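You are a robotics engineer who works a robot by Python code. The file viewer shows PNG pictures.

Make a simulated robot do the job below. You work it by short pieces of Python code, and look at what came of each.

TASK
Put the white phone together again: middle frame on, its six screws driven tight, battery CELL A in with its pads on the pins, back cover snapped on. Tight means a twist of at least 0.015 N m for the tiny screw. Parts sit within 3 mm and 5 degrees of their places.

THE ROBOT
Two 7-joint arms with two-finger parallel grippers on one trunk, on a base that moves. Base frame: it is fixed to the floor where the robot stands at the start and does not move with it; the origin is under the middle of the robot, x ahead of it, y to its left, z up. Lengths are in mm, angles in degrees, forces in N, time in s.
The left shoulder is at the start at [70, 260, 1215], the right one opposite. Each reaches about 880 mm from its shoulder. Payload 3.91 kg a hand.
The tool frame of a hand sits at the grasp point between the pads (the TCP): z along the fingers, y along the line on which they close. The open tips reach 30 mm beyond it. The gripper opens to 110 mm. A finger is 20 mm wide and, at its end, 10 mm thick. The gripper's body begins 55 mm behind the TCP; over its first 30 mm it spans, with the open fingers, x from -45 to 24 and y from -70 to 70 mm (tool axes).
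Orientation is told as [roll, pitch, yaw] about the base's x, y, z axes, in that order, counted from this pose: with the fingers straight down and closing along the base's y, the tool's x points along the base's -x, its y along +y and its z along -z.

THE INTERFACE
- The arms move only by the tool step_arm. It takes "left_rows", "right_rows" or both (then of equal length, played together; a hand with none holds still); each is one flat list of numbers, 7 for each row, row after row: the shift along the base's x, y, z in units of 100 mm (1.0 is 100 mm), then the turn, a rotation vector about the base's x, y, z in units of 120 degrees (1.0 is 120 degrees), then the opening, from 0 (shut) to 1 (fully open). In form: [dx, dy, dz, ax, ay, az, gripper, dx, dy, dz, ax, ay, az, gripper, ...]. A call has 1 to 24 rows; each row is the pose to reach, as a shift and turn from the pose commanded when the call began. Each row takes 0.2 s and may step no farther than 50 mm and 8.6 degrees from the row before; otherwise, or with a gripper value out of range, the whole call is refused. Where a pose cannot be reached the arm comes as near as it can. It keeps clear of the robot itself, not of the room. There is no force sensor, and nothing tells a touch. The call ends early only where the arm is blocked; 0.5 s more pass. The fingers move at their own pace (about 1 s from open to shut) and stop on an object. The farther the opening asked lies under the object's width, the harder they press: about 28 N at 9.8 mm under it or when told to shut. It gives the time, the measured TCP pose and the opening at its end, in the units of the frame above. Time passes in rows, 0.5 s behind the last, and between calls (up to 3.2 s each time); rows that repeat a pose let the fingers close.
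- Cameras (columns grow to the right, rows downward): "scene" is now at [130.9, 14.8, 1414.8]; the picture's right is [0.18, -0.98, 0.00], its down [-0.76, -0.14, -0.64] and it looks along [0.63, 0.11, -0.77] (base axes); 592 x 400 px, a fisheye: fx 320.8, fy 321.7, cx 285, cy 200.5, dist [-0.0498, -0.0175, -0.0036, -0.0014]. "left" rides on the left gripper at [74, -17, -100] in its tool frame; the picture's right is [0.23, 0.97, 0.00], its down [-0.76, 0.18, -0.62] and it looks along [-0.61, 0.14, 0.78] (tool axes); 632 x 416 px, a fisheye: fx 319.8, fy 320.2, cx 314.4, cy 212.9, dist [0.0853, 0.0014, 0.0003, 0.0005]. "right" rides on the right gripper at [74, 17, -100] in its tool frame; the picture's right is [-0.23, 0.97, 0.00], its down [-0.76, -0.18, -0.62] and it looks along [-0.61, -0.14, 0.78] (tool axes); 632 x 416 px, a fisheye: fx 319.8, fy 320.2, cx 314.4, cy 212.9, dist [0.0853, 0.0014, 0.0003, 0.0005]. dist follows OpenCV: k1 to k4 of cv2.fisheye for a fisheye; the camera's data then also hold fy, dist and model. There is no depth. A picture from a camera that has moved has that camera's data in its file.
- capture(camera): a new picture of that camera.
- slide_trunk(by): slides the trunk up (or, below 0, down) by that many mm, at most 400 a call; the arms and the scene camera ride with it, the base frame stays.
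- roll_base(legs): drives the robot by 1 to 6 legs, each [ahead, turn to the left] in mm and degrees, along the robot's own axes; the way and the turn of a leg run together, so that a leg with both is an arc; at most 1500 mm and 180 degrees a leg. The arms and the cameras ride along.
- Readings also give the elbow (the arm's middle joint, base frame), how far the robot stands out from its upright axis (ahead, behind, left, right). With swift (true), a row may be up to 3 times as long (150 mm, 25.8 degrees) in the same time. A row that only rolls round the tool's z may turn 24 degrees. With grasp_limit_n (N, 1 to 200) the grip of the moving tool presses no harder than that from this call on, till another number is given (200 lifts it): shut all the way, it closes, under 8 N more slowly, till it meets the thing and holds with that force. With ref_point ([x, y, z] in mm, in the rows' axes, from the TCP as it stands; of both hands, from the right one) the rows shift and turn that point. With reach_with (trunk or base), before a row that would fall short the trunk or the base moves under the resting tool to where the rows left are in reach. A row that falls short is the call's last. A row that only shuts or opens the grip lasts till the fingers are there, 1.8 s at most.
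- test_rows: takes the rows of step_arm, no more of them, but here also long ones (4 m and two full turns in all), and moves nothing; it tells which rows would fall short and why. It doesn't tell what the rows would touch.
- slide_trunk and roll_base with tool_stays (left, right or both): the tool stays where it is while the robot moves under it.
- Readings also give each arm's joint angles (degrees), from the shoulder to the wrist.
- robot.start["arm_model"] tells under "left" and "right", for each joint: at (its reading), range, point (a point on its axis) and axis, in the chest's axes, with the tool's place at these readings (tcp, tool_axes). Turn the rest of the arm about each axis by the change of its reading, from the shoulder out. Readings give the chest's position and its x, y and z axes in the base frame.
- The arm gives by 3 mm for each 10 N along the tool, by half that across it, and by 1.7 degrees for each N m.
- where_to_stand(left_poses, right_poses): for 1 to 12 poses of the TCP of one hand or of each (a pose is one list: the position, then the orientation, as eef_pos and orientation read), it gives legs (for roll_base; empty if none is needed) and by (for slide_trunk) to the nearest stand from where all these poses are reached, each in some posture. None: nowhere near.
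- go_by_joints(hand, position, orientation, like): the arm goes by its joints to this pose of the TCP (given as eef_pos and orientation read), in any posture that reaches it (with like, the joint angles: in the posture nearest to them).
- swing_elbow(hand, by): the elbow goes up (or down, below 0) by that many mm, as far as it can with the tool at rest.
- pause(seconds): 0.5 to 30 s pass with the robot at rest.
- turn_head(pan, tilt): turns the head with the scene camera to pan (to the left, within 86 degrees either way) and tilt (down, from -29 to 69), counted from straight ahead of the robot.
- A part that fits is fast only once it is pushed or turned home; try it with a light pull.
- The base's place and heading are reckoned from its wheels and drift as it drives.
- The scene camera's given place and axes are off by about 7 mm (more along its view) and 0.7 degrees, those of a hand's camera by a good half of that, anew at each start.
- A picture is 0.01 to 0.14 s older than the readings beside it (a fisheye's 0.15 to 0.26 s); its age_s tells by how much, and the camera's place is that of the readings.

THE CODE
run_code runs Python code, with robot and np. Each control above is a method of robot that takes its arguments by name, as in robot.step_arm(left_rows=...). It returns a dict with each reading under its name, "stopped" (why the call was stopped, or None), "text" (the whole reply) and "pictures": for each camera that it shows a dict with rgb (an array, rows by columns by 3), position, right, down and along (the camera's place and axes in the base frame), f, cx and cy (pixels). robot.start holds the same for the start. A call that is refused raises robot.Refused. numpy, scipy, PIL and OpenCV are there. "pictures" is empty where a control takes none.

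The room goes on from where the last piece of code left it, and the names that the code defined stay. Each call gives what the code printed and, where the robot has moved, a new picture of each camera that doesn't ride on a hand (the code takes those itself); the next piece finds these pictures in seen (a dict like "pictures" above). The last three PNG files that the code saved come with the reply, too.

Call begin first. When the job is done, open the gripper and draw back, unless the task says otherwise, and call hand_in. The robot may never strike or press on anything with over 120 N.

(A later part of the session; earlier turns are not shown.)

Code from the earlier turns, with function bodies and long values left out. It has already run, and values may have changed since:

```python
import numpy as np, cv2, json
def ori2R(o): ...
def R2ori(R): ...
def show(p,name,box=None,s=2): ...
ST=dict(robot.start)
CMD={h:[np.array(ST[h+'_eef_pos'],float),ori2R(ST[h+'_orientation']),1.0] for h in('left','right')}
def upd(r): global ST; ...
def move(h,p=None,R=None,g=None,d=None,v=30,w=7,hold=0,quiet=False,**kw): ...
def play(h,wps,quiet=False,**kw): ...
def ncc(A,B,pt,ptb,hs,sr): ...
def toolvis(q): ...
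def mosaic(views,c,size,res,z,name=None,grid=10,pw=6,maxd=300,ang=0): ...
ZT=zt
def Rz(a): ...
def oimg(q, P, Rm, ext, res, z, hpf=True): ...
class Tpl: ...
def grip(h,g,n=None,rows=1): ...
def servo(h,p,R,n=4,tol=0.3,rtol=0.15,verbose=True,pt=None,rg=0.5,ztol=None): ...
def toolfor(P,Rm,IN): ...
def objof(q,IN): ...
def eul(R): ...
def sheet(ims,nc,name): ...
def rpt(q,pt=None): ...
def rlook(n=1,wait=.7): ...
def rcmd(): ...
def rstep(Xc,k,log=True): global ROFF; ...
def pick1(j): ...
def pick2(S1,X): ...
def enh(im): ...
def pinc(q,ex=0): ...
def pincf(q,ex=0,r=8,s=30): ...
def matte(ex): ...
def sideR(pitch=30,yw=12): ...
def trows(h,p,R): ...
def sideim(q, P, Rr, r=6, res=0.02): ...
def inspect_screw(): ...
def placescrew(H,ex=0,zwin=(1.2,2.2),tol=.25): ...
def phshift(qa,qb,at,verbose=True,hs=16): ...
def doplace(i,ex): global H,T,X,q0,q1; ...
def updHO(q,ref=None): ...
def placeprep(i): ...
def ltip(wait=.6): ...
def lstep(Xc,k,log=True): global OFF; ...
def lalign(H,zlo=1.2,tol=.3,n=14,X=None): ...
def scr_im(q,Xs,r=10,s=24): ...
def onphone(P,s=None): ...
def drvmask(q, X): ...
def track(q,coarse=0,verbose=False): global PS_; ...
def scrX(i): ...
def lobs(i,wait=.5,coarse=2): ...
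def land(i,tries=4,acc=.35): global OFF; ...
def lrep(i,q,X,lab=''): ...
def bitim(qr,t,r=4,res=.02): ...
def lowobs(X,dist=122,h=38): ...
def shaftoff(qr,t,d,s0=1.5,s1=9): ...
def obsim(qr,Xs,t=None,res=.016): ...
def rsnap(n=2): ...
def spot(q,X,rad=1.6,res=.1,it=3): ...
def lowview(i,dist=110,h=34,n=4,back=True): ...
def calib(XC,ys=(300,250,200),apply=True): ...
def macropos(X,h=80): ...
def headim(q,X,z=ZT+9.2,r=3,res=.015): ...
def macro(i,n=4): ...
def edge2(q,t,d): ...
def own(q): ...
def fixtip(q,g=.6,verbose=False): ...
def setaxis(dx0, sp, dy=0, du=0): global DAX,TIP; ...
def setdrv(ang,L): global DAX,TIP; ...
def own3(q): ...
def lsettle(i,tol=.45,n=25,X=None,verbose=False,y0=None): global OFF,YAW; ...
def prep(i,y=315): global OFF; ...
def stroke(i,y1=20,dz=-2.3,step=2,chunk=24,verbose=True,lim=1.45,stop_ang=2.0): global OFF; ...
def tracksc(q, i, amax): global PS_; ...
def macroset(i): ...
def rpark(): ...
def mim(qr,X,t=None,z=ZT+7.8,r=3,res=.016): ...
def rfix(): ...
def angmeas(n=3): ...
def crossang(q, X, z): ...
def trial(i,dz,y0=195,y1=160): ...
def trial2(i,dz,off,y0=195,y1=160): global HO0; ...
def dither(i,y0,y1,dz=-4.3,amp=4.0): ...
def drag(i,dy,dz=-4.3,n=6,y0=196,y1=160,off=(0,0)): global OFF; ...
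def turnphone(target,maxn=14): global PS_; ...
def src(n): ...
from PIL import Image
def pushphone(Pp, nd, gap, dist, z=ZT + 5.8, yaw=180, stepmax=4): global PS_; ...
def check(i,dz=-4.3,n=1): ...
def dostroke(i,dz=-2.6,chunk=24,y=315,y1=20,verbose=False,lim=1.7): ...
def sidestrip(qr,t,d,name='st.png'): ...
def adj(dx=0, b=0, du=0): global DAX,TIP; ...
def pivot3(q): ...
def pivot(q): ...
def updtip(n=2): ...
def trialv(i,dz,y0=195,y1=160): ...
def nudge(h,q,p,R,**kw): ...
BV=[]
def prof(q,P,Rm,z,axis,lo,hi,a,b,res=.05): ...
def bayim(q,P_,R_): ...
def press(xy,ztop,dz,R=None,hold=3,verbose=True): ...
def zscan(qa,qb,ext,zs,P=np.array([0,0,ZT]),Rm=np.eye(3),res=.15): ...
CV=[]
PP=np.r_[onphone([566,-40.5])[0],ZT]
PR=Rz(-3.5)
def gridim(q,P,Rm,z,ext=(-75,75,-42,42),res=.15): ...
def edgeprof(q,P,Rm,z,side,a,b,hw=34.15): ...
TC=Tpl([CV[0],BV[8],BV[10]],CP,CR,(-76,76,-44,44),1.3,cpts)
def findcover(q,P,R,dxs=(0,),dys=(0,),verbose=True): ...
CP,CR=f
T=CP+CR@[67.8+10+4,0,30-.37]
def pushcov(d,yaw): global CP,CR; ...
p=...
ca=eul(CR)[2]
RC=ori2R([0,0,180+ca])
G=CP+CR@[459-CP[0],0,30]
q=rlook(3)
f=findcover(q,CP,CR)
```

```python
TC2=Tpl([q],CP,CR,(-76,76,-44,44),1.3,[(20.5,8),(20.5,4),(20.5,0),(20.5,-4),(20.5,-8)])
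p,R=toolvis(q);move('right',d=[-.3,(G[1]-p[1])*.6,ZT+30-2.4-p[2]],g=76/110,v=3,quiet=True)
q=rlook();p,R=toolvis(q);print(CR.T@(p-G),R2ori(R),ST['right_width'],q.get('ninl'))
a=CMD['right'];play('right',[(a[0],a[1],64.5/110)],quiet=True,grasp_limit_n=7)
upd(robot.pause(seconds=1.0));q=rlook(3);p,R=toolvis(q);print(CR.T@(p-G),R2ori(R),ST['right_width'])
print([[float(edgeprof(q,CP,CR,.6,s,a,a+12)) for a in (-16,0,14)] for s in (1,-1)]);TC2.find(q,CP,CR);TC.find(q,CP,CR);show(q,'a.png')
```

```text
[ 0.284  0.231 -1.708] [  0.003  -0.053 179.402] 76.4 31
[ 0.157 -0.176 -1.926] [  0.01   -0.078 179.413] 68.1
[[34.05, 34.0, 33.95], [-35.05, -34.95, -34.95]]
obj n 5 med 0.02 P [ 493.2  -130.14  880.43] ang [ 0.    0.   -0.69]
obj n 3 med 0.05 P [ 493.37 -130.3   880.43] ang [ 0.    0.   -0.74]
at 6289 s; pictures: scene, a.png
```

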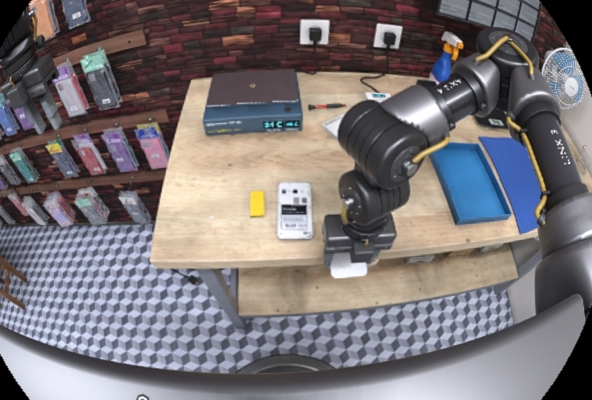

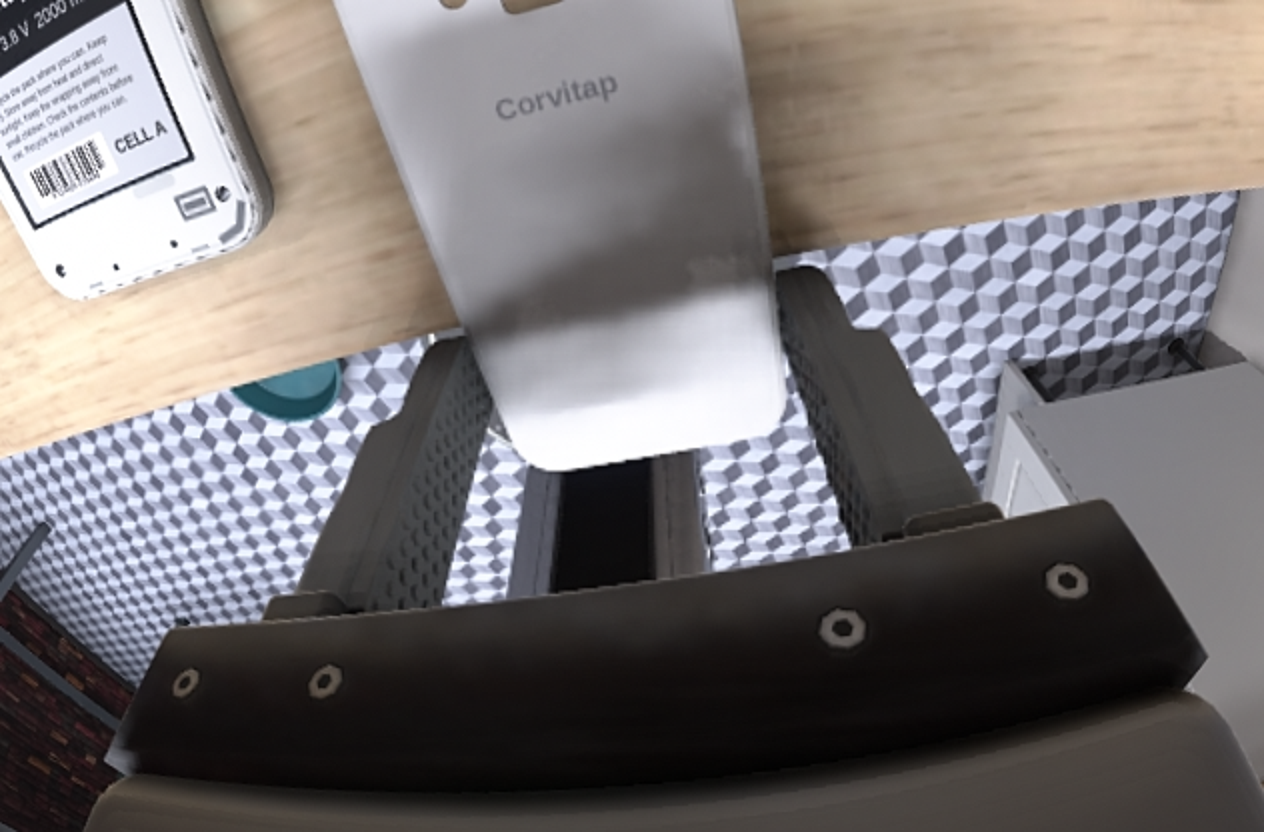

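```python
o1=toolvis(q);CPn=np.array([493.3,-130.35,ZT]);CRn=Rz(-.7);CIN=(o1[1].T@(CPn-o1[0]),o1[1].T@CRn);print(CIN[0])
TC2=Tpl([q],CPn,CRn,(-76,76,-44,44),1.3,[(20.5,8),(20.5,4),(20.5,0),(20.5,-4),(20.5,-8)]);qg=q
def textpx(q):
    g=lambda x: (lambda a: cv2.GaussianBlur(a,(0,0),.7)-cv2.GaussianBlur(a,(0,0),4))(np.log(x['rgb'].astype(np.float32).mean(2)+20))
    m=ncc(g(qg),g(q),(279,49),(279,49),22,12);return None if m is None else (np.round(np.array(m[0])-[279,49],2),round(m[1],2))
move('right',d=[0,0,5.5],v=1.5,quiet=True);q=rlook(2);print(objof(q,CIN)[0]-CPn,ST['right_width'],textpx(q))
if ST['right_width']>67.3:
    move('right',d=[45,0,0],v=8,quiet=True);q=rlook(2);print(objof(q,CIN)[0]-CPn,ST['right_width'],textpx(q))
show(q,'a.png')
```

```text
[34.187  0.323 28.028]
[-0.383 -0.536  5.766] 68.1 (array([-0., -0.]), 1.0)
[44.831  0.39   4.827] 68.1 (array([0., 0.]), 1.0)
at 6294 s; pictures: scene, a.png
```

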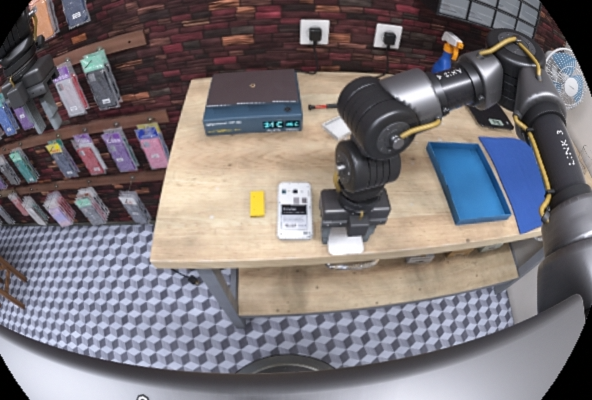

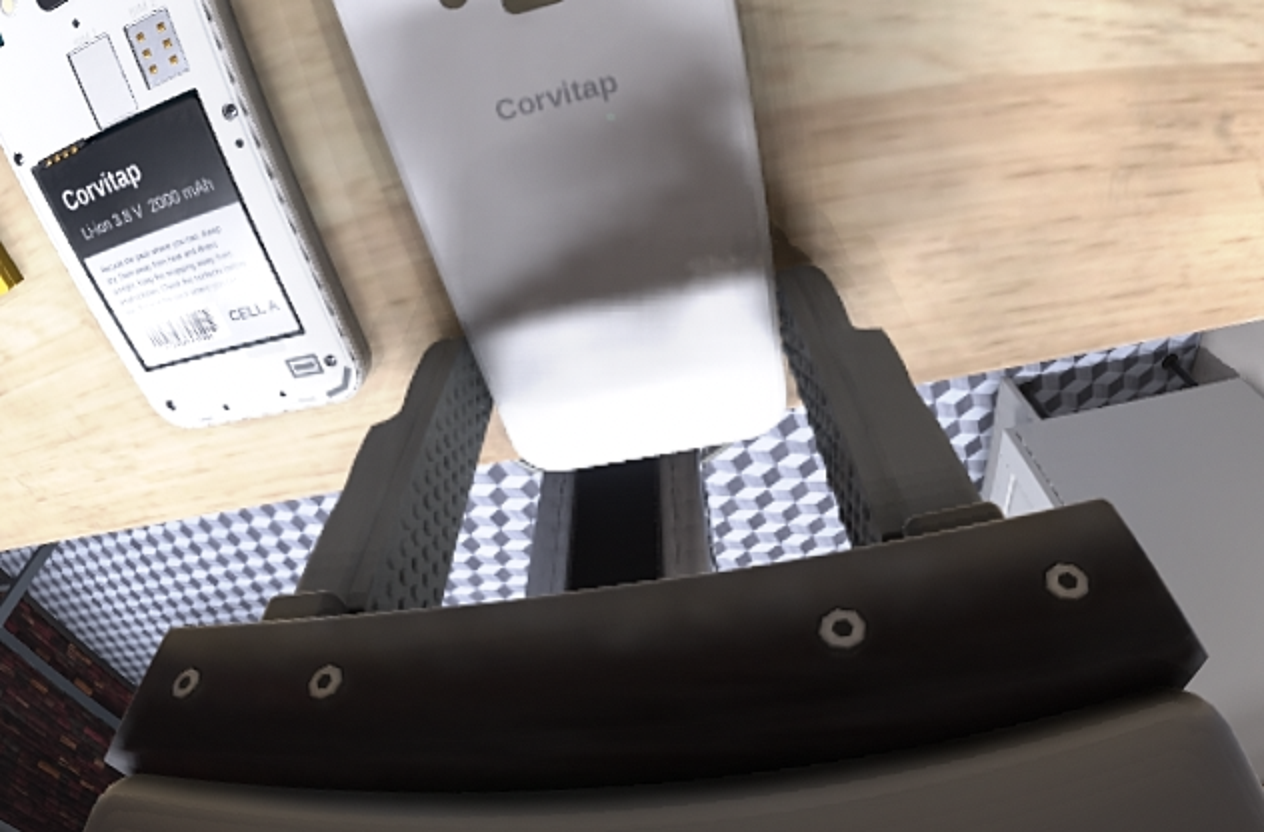

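```python
move('right',d=[10,0,22],v=8,quiet=True)
print('lens height',[zscan(a,b,(35.5,49,-7.5,6.5),np.arange(7,12,.1),PP,PR,.1) for a,b in((CV[2],CV[3]),(CV[3],BV[7]) )])
def blobc(q,P,Rm,z,c,r,sign,res=.05):
    im,mk=oimg(q,P,Rm,(c[0]-r,c[0]+r,c[1]-r,c[1]+r),res,z,False);g=im.astype(float)
    return im
ims=[]
for q_,z in((CV[2],9.3),(CV[3],9.3)):
    im,_=oimg(q_,PP,PR,(33,53,-11,19),.04,z,False);im=im.copy()
    for u in range(34,53,2):
        for v in range(-10,19,2): cv2.circle(im,(int((19-v)/.04),int((53-u)/.04)),1,(255,0,0),-1)
    ims.append(im)
for q_,P,Rm in((CV[0],np.array([629.8,-143.0,ZT])+Rz(-6)@[0,.26,0],Rz(-5.98)),):
    im,_=oimg(q_,P,Rm,(33,53,-11,19),.04,1.3,False);im=im.copy()
    for u in range(34,53,2):
        for v in range(-10,19,2): cv2.circle(im,(int((19-v)/.04),int((53-u)/.04)),1,(255,0,0),-1)
    ims.append(im)
sheet(ims,2,'a.png')
for q_ in CV[2:]:
    print([[float(edgeprof(q_,PP,PR,5,s,a,a+14)) for a in (-56,-30,5,42)] for s in (1,-1)],q_['position'].round())
```

```text
lens height [(8.1, np.float64(0.83)), (7.0, 0)]
[[35.75, 35.75, 35.8, 35.35], [-34.0, -34.0, -34.0, -34.0]] [ 671.  -64. 1032.]
[[35.9, 35.65, 35.3, 35.75], [-33.9, -33.95, -34.15, nan]] [ 631.  -60. 1033.]
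[[35.25, 35.7, nan, nan], [-34.05, -34.1, nan, nan]] [ 570.  -59. 1034.]
[[nan, nan, nan, nan], [-34.3, -34.3, -34.35, -34.4]] [ 603.  -38. 1033.]
at 6295 s; pictures: scene, a.png
```

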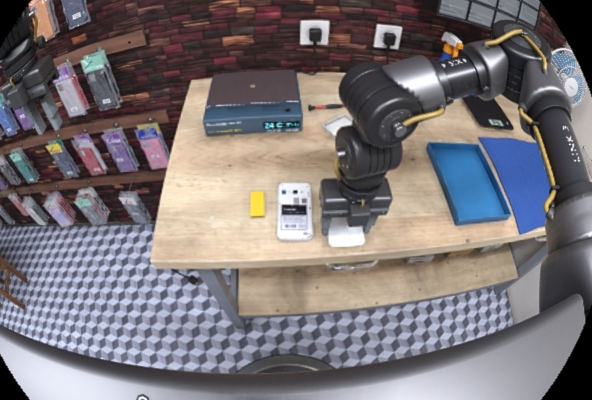

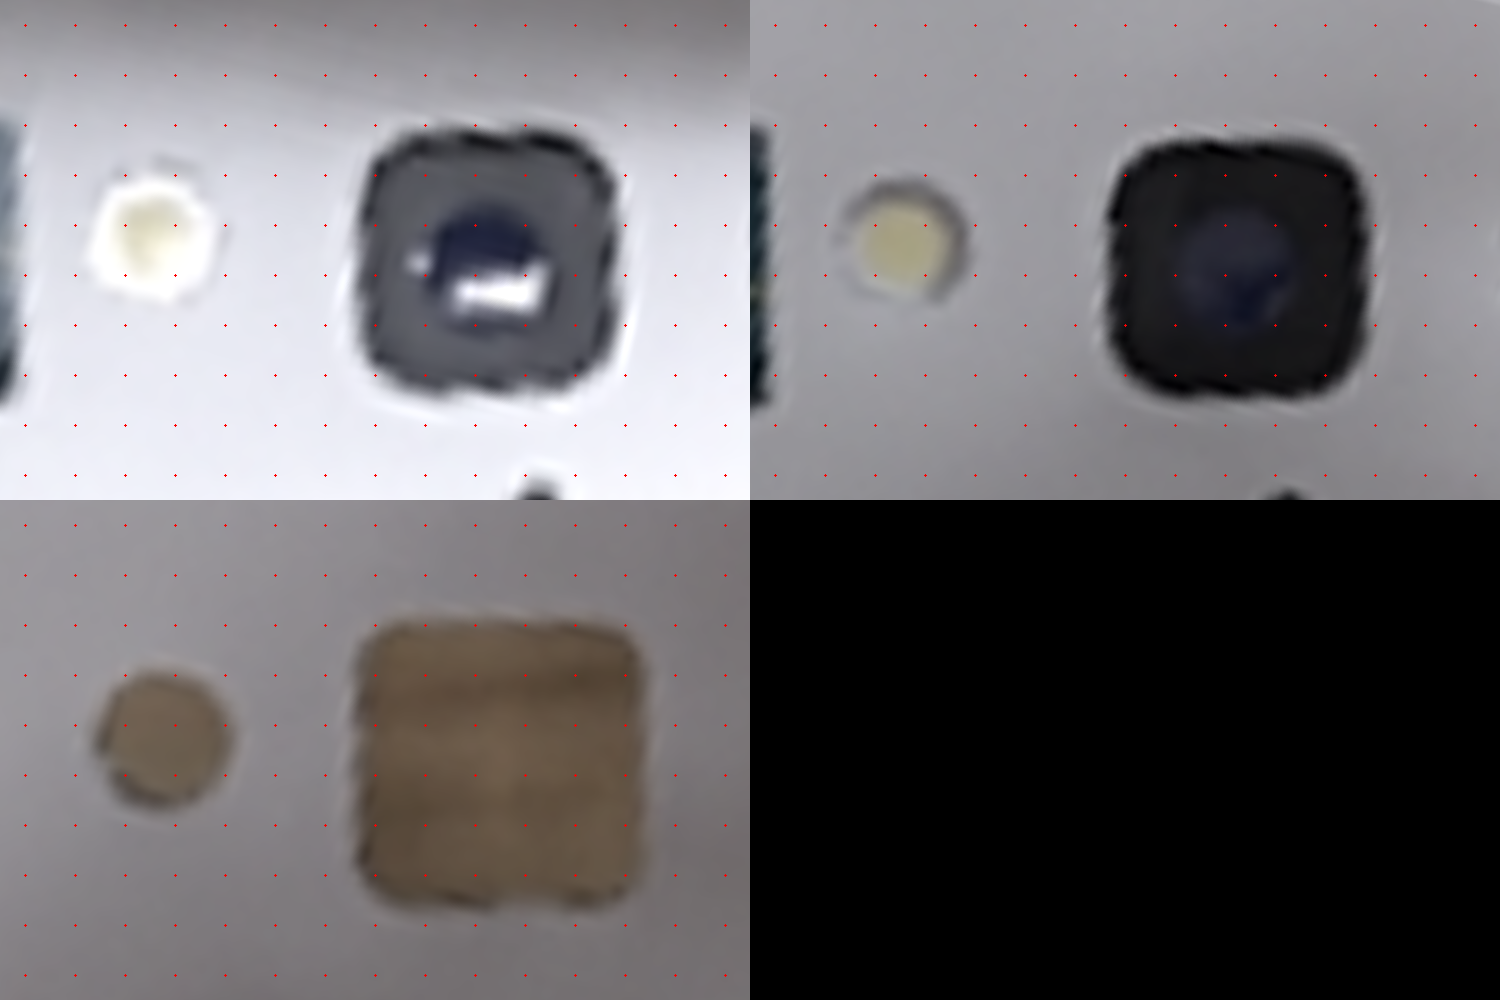

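```python
KT=PP+PR@[-.22,.62,0];KR=Rz(-3.5)
tp,tR=toolfor(KT+[0,0,8+4.2],KR,CIN)
q=rlook();nudge('right',q,tp+[0,0,14],tR,v=12,w=2,quiet=True)
q=rlook();nudge('right',q,tp+[0,0,3],tR,v=5,quiet=True)
q=servo('right',tp,tR,n=9,pt=CIN[0],tol=.35,rtol=.38,ztol=.7);q=rlook(3)
def covrep(q):
    P_,R_=objof(q,CIN);print('cover rel',(KR.T@(P_-KT)).round(2),eul(R_),'far end z %.2f near end z %.2f'%((P_+R_@[66,0,0])[2]-ZT,(P_+R_@[-66,0,0])[2]-ZT),ST['right_width'],textpx(q),q.get('ninl'));return P_,R_
covrep(q);show(q,'a.png')
```

```text
servo 0 [ 0.83  0.27 -2.68] [0.31 0.   0.19]
 servo 1 [-0.42  0.39 -0.66] [0.28 0.01 0.18]
 servo 2 [ 0.28 -0.09 -0.23] [-0.24 -0.01  0.19]
cover rel [-0.25  0.11 12.48] [ 0.24  0.01 -3.68] far end z 12.48 near end z 12.49 68.1 (array([-0.01, -0.  ]), 0.99) 191
at 6303 s; pictures: scene, a.png
```

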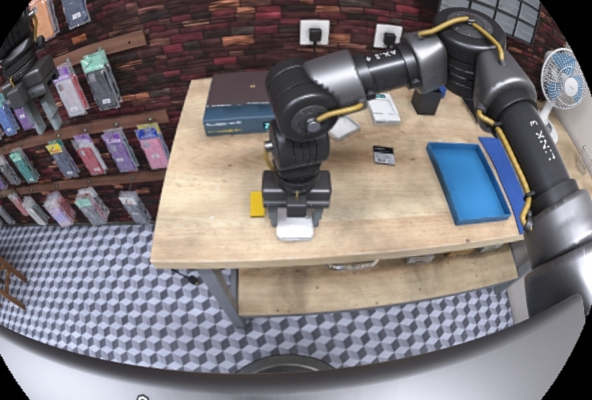

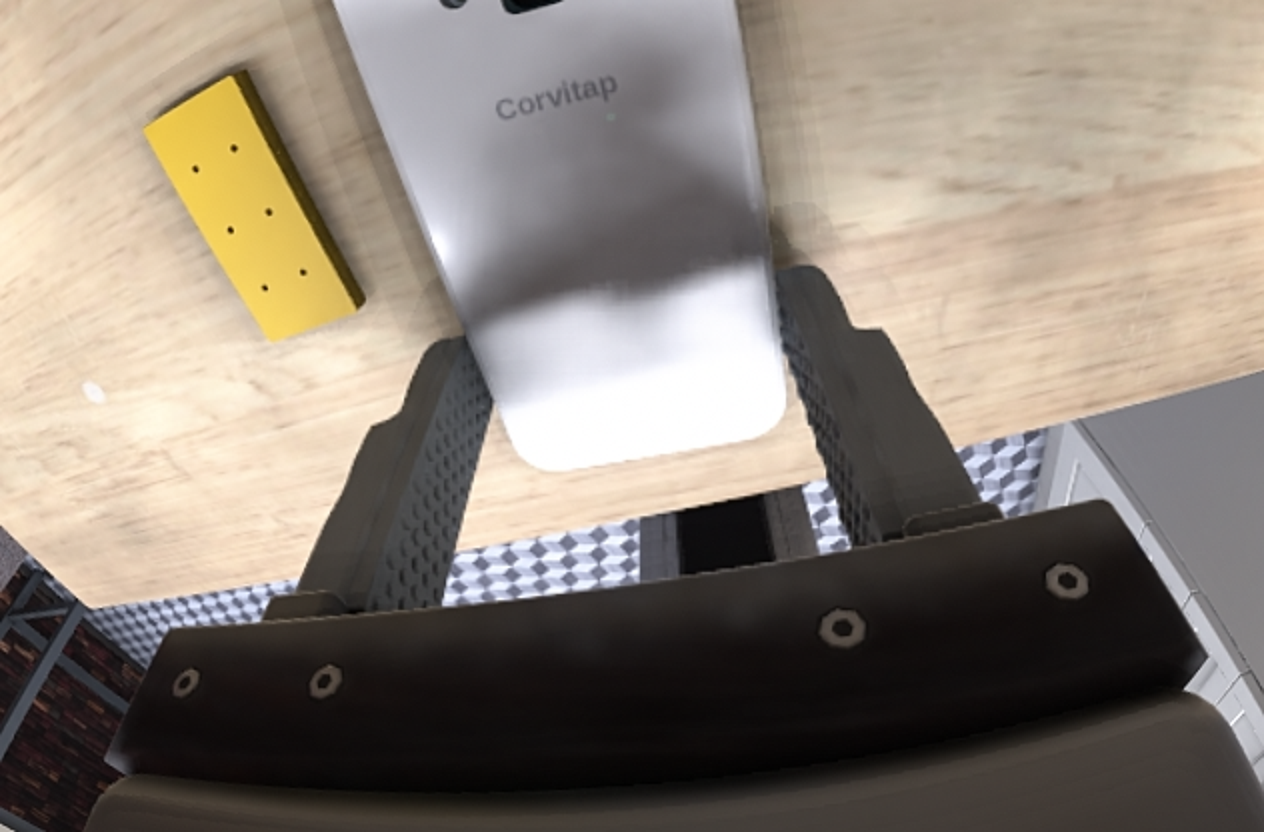

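```python
move('right',d=[-.05,0,-3.1],quiet=True);q=rlook(3);P_,R_=covrep(q)
show(q,'a.png',(150,0,450,260),4)
```

```text
cover rel [-0.33  0.15  9.52] [ 0.19  0.01 -3.71] far end z 9.51 near end z 9.53 68.1 (array([-0.01, -0.  ]), 0.99) 184
at 6304 s; pictures: scene, a.png
```

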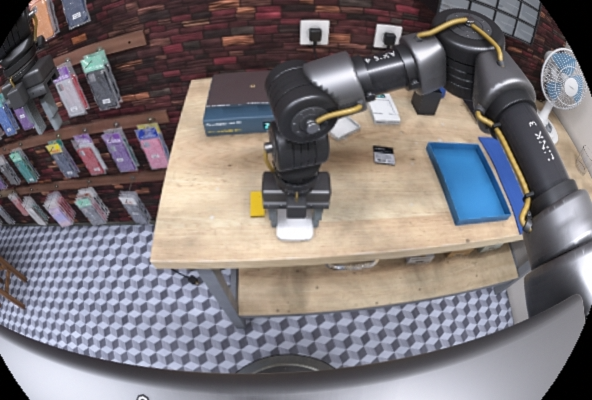

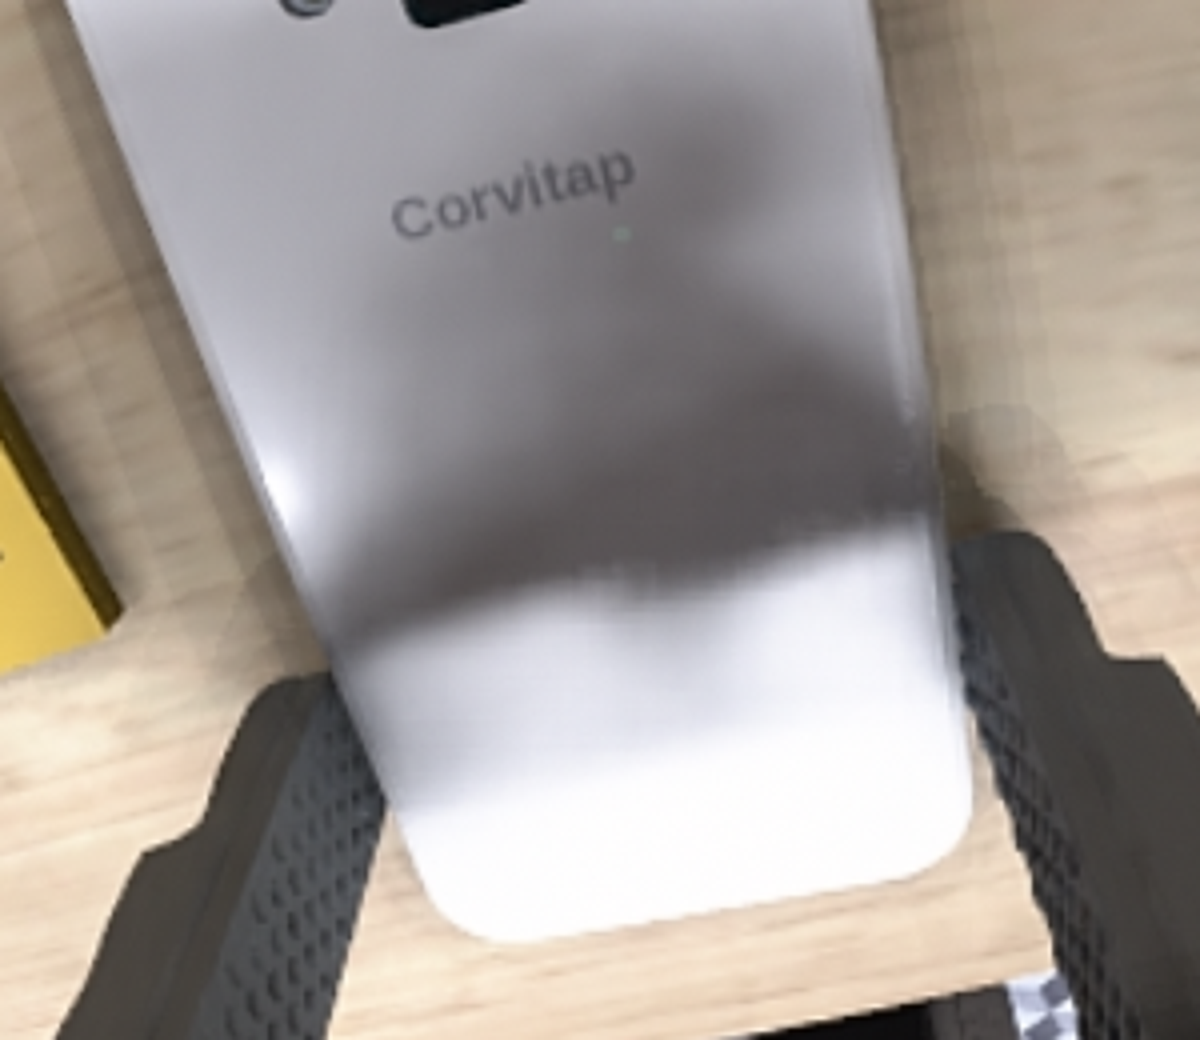

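```python
a=CMD['right'];play('right',[(a[0],a[1],77/110)],quiet=True,grasp_limit_n=200)
q=rlook(2);print(ST['right_width'],textpx(q))
move('right',d=[0,0,18],v=6,quiet=True);move('right',d=[45,-3,0],g=1,v=15,hold=2,quiet=True)
q=rlook(4);f=TC.find(q,KT+[0,0,8],KR,full=True,thr=.4);f=TC.find(q,KT+[0,0,8],KR,thr=.4);print(None if f is None else KR.T@(f[0]-KT))
show(q,'a.png')
im,_=oimg(q,KT,KR,(28,72,-38,38),.06,9.3,False);Image.fromarray(im).save('b.png')
```

```text
77.0 (array([ 4.02, -0.13]), 0.98)
obj n 6 med 0.51 P [581.42 -40.9  907.56] ang [14.07 37.22  1.1 ]
obj n 5 med 0.37 P [575.01 -39.25 888.43] ang [ 0.    0.   -2.64]
[-0.692 -1.173  8.   ]
at 6309 s; pictures: scene, a.png, b.png
```

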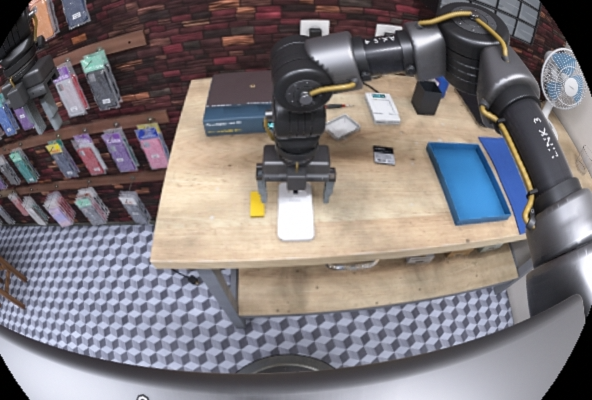

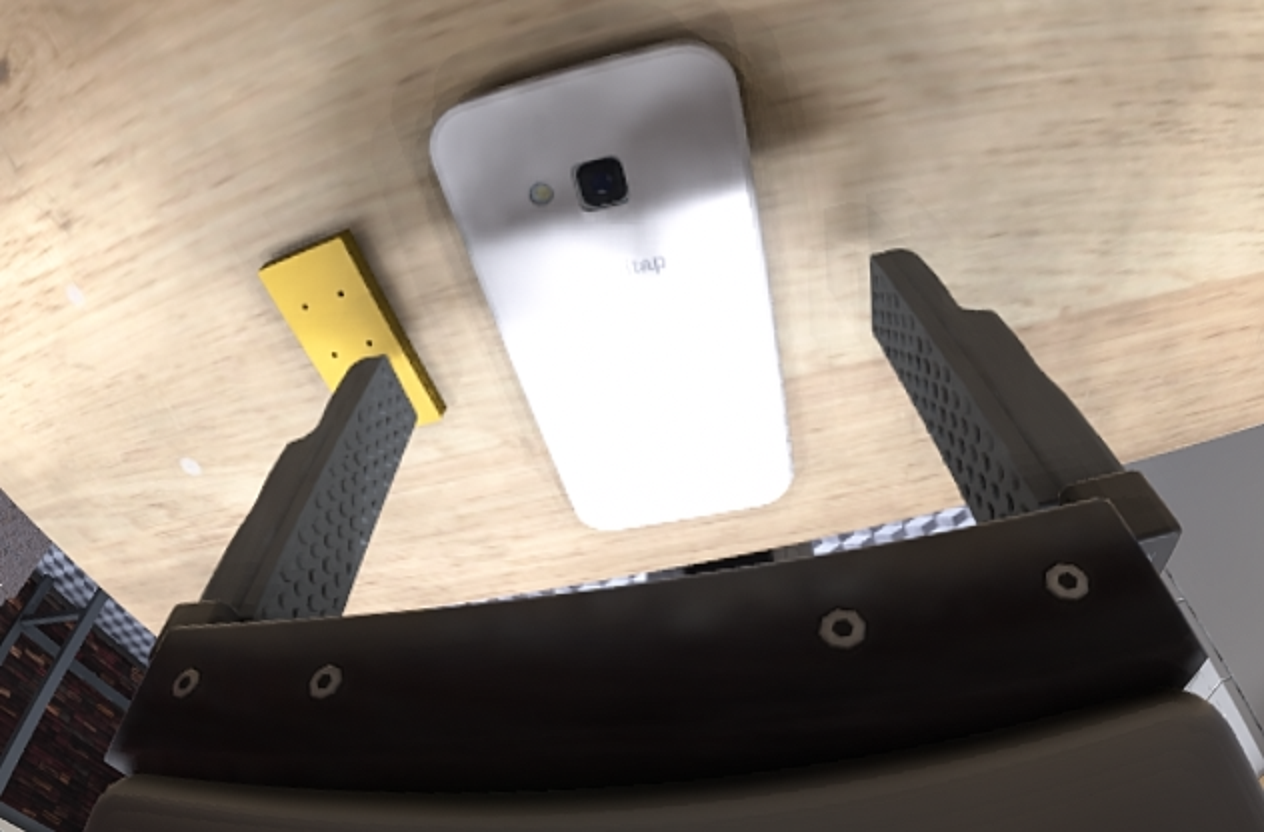

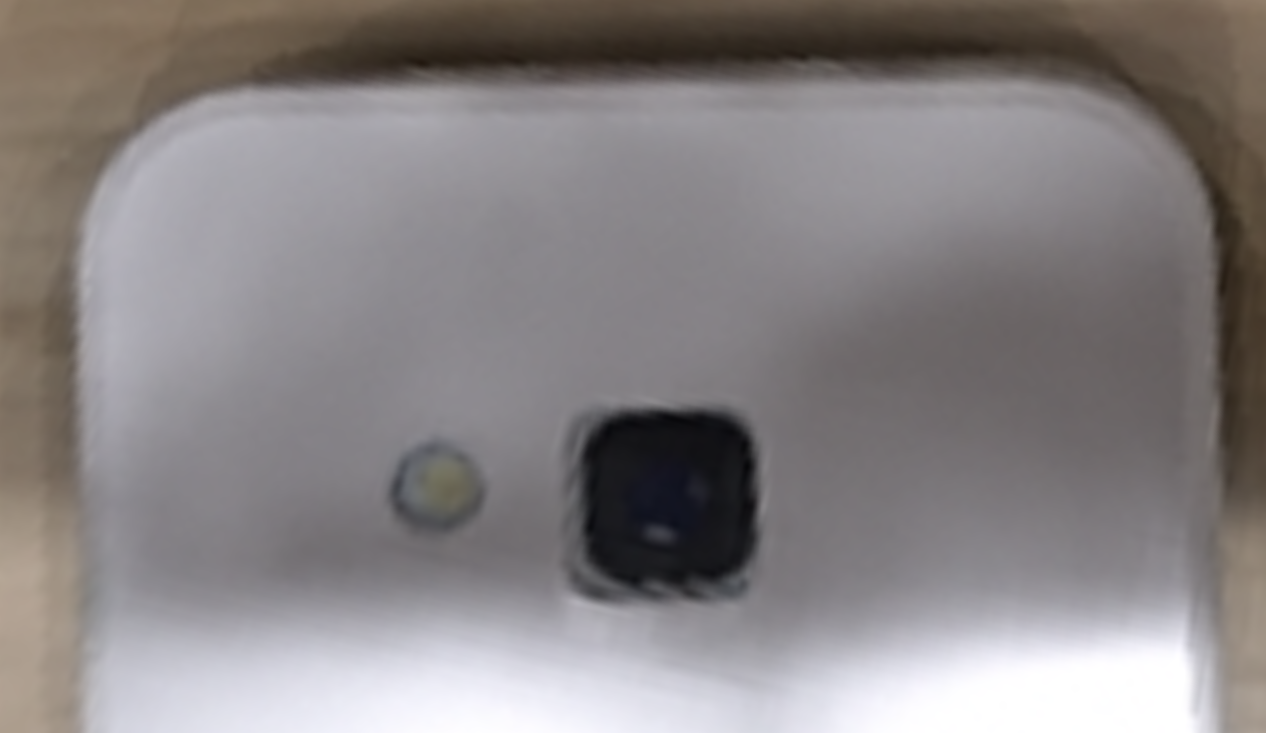

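```python
def around(n=3):
    out=[]
    for p_,o_ in [([575,-75,ZT+60],[0,0,90]),([625,-42,ZT+60],[0,0,177]),([575,-40,ZT+60],[0,0,177]),([490,-35,ZT+60],[0,0,177]),([575,-25,ZT+60],[0,0,267])]:
        r=move('right',p_,o_,v=30,w=8,quiet=True);q=rlook(n);out.append(q);print(q.get('ninl'),r.get('bad'),q['position'].round())
    return out
move('right',d=[0,0,15],quiet=True)
AV=around()
ims=[gridim(AV[k],KT,KR,8.3,ext=(-78,78,-45,45),res=.19) for k in (0,1,2,4)];sheet(ims,4,'a.png')
for q_ in AV: print([[float(edgeprof(q_,KT,KR,8.5,s,a,a+14)) for a in (-56,-30,5,42)] for s in (1,-1)])
```

```text
67 None [ 557. -146. 1032.]
319 None [ 696.  -63. 1033.]
286 None [ 646.  -61. 1033.]
205 None [ 562.  -56. 1033.]
102 None [ 598.   47. 1033.]
[[33.15, 33.4, 33.75, 34.25], [nan, -35.2, -34.85, -34.7]]
[[32.95, 33.1, 33.45, 33.8], [nan, -36.2, -35.75, -35.25]]
[[32.95, 33.15, 33.45, 33.95], [-36.3, -36.25, -35.75, -35.4]]
[[32.8, 33.05, nan, nan], [-36.3, nan, nan, nan]]
[[33.95, 34.7, 35.5, 36.15], [-36.15, -36.1, -35.75, -35.35]]
at 6323 s; pictures: scene, a.png
```

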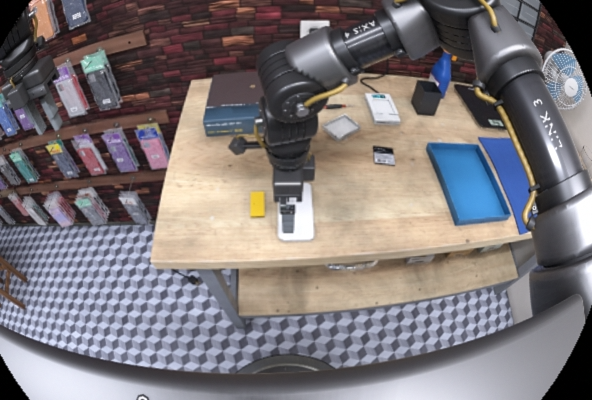

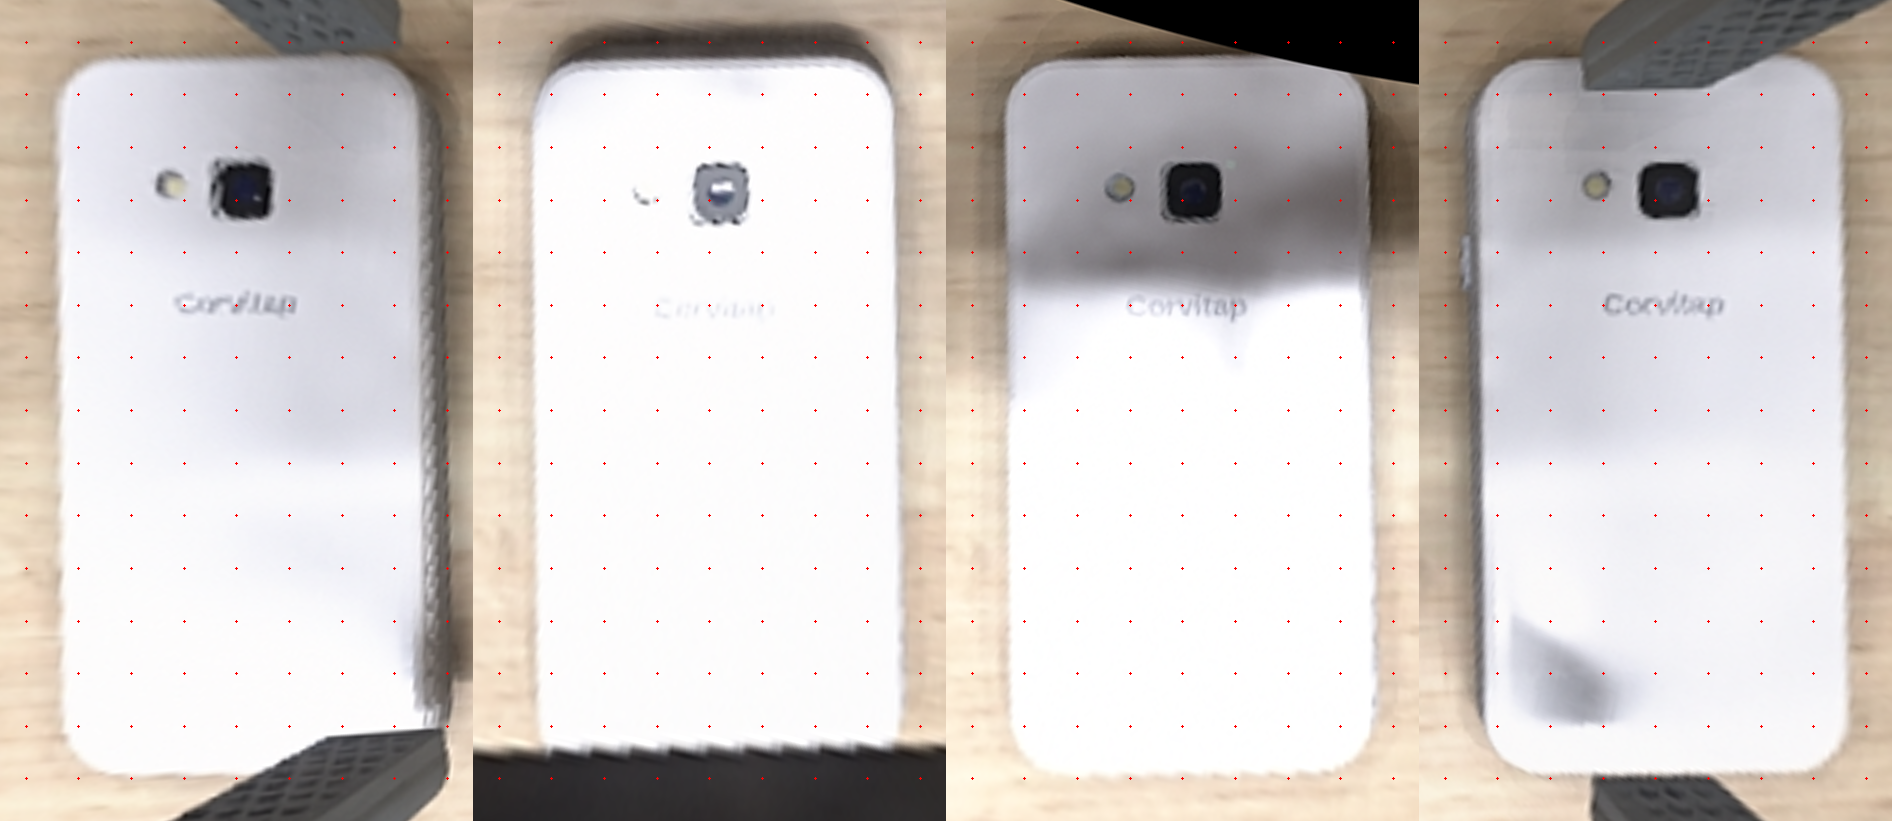

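```python
KP=KT+KR@[-.6,-1.2,0];KR2=Rz(-2.9);RV=ori2R([0,0,177])
print('text height',[zscan(a,b,(14,26,-14,14),np.arange(7,12,.05),KP,KR2,.15) for a,b in((AV[0],AV[4]),(AV[0],AV[2]),(AV[2],AV[4]))])
move('right',[575,-40,ZT+60],RV,v=30,w=8,quiet=True);grip('right',2/110,200,rows=2);q=rlook();VOFF=CMD['right'][0]-toolvis(q)[0]
qp,z0=press(KP,9.0,1.0)
qp,z1=press(KP,z0,6.0,hold=5)
qp,z2=press(KP,z1,1.0)
move('right',[575,-40,ZT+60]+VOFF,g=1,v=15,hold=3,quiet=True);q=rlook(4)
print([[float(edgeprof(q,KT,KR,8.5,s,a,a+14)) for a in (-56,-30,5,42)] for s in (1,-1)])
ims=[oimg(x,KT,KR,(28,72,-38,38),.08,9.3,False)[0] for x in (AV[2],q)];sheet(ims,2,'a.png')
```

```text
text height [(9.55, np.float64(0.88)), (9.6, np.float64(0.25)), (9.4, np.float64(0.23))]
right t 6327.5 pos [574.5 -40.2 937.5] ori [ -0.1   0.  177. ] w 0.0 err [-0.5  -0.23 -2.96] [ 0.1  -0.01 -0.01] J [104.0, 3.0, -115.9, 100.8, -62.7, 9.2, 9.9]
press at [575.2 -40. ] tips at z 8.99 aim 8.00
press at [574.7 -40. ] tips at z 8.79 aim 2.99
press at [575.7 -40. ] tips at z 9.05 aim 7.79
[[33.4, 33.7, 34.0, 34.55], [-35.75, -35.4, -35.0, -34.8]]
at 6345 s; pictures: scene, a.png
```

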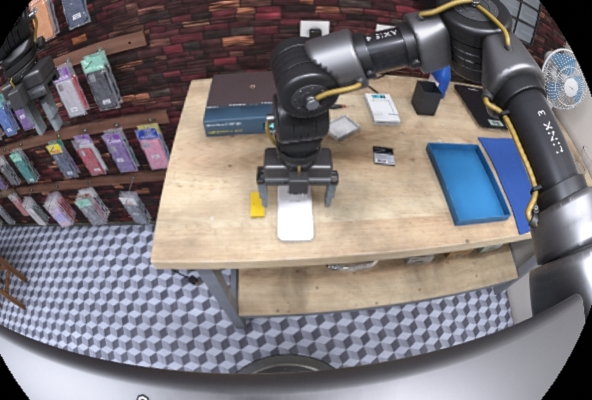

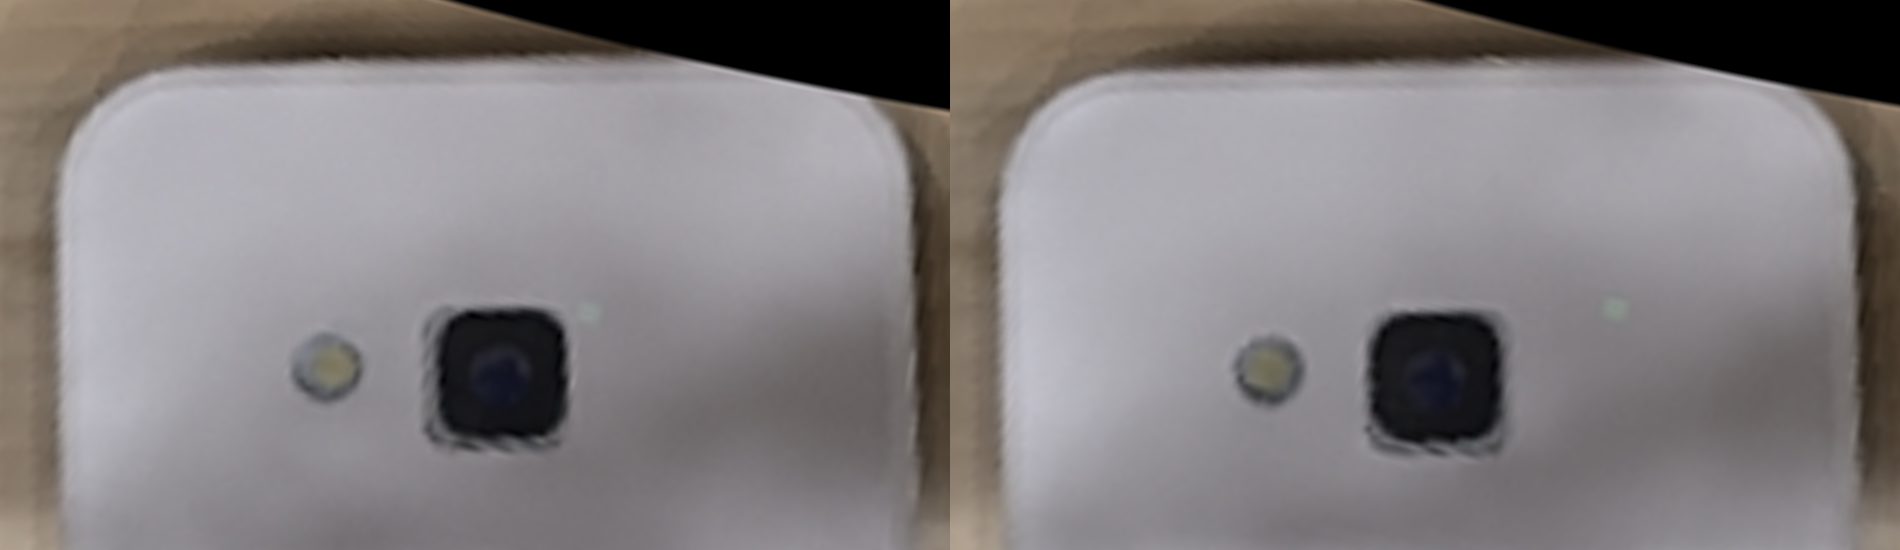

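```python
KP=KT+KR@[-.8,-.7,0];KR2=Rz(-2.85)
grip('right',2/110,200,rows=2)
for u,v in ((54,20),(54,-20),(0,-20),(-54,-20),(-54,20),(0,20)):
    qp,z=press(KP+KR2@[u,v,0],9.0,6.5,hold=4)
move('right',[575,-40,ZT+60]+VOFF,g=1,v=15,hold=3,quiet=True);q=rlook(4);qA=q
print([[float(edgeprof(q,KT,KR,8.5,s,a,a+14)) for a in (-56,-30,5,42)] for s in (1,-1)])
ims=[oimg(x,KT,KR,(28,72,-38,38),.08,9.3,False)[0] for x in (AV[2],q)];sheet(ims,2,'a.png')
```

```text
right t 6347.0 pos [574.8 -41.9 942.3] ori [ -0.2  -0.2 176.8] w 0.1 err [-0.49 -0.38 -0.93] [ 0.21  0.19 -0.21] J [104.2, 3.3, -116.0, 101.1, -62.7, 9.4, 9.9]
press at [630.2 -21.5] tips at z 8.52 aim 2.50
press at [627.5 -60.9] tips at z 8.63 aim 2.50
press at [573.2 -58.4] tips at z 8.80 aim 2.50
press at [518.9 -56.4] tips at z 8.76 aim 2.50
press at [522.  -16.9] tips at z 8.60 aim 2.50
press at [576.6 -17.8] tips at z 8.73 aim 2.50
[[34.25, 34.6, 35.0, 35.6], [-34.8, -34.45, -34.0, -33.8]]
at 6388 s; pictures: scene, a.png
```

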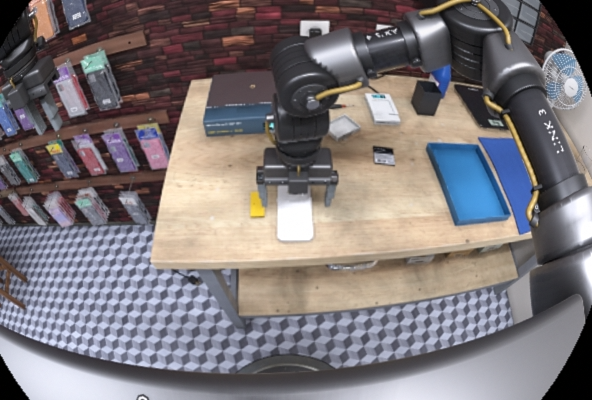

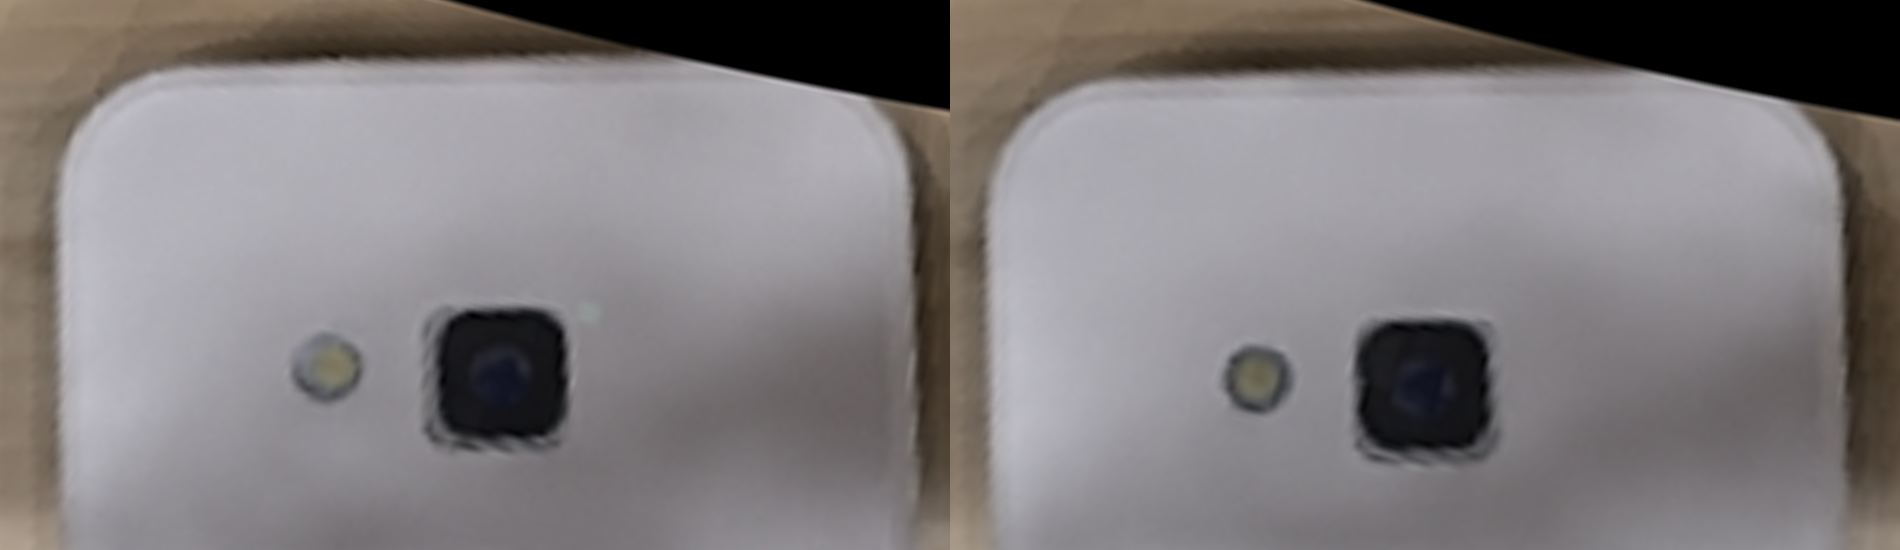

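```python
KP=KT+KR@[-1.3,.4,0];KR2=Rz(-2.85)
move('right',[575,-25,ZT+60]+VOFF,[0,0,267],v=30,w=8,quiet=True);qL0=rlook(4)
move('right',[560,-40,ZT+60]+VOFF,RV,v=30,w=8,quiet=True);grip('right',90/110,200,rows=2)
T=KP+KR2@[-42,-34.4-1.3+45,30+8.35]
move('right',T+[0,0,6]+VOFF,v=10,quiet=True);q=rlook(3);qb0=q
print([[float(edgeprof(q,KP,KR2,8.5,s,a,a+10)) for a in (-28,-10,10)] for s in (1,-1)])
nudge('right',q,T+[0,0,.1],RV,v=2,quiet=True)
for k in range(10):
    q=rlook();e=KR2.T@(toolvis(q)[0]-T);print(e.round(2),eul(toolvis(q)[1]@RV.T))
    if -.12<e[2]<.35 and -1<e[1]<1.0: break
    move('right',d=KR2@[0,-.5*e[1],-.5*e[2]+.08],quiet=True)
```

```text
right t 6395.6 pos [560.3 -42.2 941.7] ori [ -0.2   0.2 177.2] w 90.2 err [ 0.02 -0.66 -1.53] [ 0.19 -0.21  0.19] J [104.5, 3.3, -116.0, 104.7, -62.1, 7.7, 12.7]
[[34.05, 34.5, 34.55], [-34.6, -34.55, -34.6]]
[ 0.18  0.57 -0.28] [-0.26 -0.11 -0.2 ]
[ 0.23  0.52 -0.25] [-0.25 -0.09 -0.21]
[ 0.22  0.53 -0.24] [-0.26 -0.1  -0.2 ]
[ 0.3  -0.31 -0.41] [-0.25 -0.11 -0.2 ]
[ 0.48 -0.18  0.48] [-0.26 -0.11 -0.2 ]
[ 0.49 -0.15  0.46] [-0.26 -0.1  -0.2 ]
[-0.44  0.    0.28] [-0.25 -0.12 -0.2 ]
at 6406 s; pictures: scene
```

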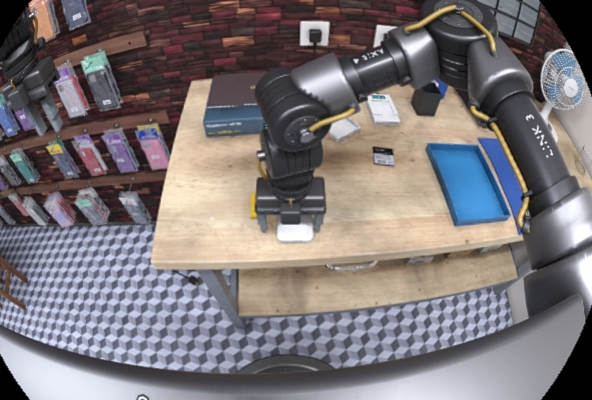

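```python
ROFF=rcmd()-rpt(q);X=rpt(q)
def ftip(q):
    p,R=toolvis(q);return KR2.T@(p+R@[0,45,30]-KP)
print(ftip(q))
s=1
for k in range(8):
    if 7.95<ftip(q)[2]<8.5: break
    kk=[s,0,0] if ftip(q)[2]>=8.5 else [0,0,1];s=-s
    q,X,d=rstep(X,kk);print(ftip(q).round(2),d.round(2))
qb=rlook(3);X=rpt(qb);print('before',ftip(qb).round(2),[[float(edgeprof(qb,KP,KR2,8.5,s,a,a+10)) for a in (-28,-10,10)] for s in (1,-1)])
if 7.95<ftip(qb)[2]<8.5:
    q,X,d=rstep(X,[1,3,0],log=False);qc=rlook(3);print('after',ftip(qc).round(2),[[float(edgeprof(qc,KP,KR2,8.5,s,a,a+10)) for a in (-28,-10,10)] for s in (1,-1)])
    move('right',d=[0,-2,1],quiet=True);move('right',d=[0,0,20],v=8,quiet=True);grip('right',1,rows=2)
    move('right',[575,-25,ZT+60]+VOFF,[0,0,267],v=30,w=8,quiet=True);qL1=rlook(4)
    sheet([gridim(x,KP,KR2,8.3,ext=(-78,78,-45,45),res=.13) for x in (qL0,qL1)],2,'a.png')
```

```text
[-42.649 -35.827   8.83 ]
[-41.23 -34.68   8.84] [1.7  0.67 0.01]
[-41.26 -34.63   8.84] [-0.02  0.05  0.  ]
[-39.77 -33.49   8.74] [ 1.75  0.64 -0.12]
[-39.76 -33.46   8.79] [0.02 0.03 0.05]
[-38.64 -33.46   8.71] [ 1.07 -0.33 -0.09]
[-39.54 -33.4    8.66] [-0.85  0.32 -0.06]
[-38.12 -33.32   8.64] [ 1.39 -0.34 -0.02]
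[-38.13 -33.34   8.63] [-0.02 -0.02  0.01]
before [-38.14 -33.32   8.62] [[34.1, 34.65, 34.6], [nan, -34.35, -34.5]]
at 6415 s; pictures: scene
```

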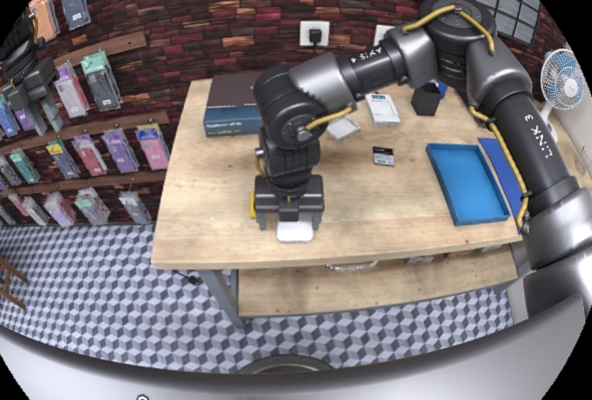

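```python
move('right',d=[0,-3.2,0],v=3,quiet=True);q=rlook();print(ftip(q).round(2))
for k in range(12):
    e=ftip(q)-[-40,-36,8.05]
    if abs(e[2])<.2 and abs(e[1])<.9: break
    move('right',d=KR2@[(-1)**k*.9,-.5*e[1],-.6*e[2]],quiet=True);q=rlook();print(ftip(q).round(2))
qb=rlook(3);print('before',ftip(qb).round(2),[[float(edgeprof(qb,KP,KR2,8.5,s,a,a+10)) for a in (-28,-10,10)] for s in (1,-1)])
```

```text
[-38.73 -37.11   9.38]
[-37.67 -35.92   8.23]
before [-37.62 -35.9    8.23] [[34.05, 34.65, 34.65], [nan, -34.4, -34.5]]
at 6418 s; pictures: scene
```

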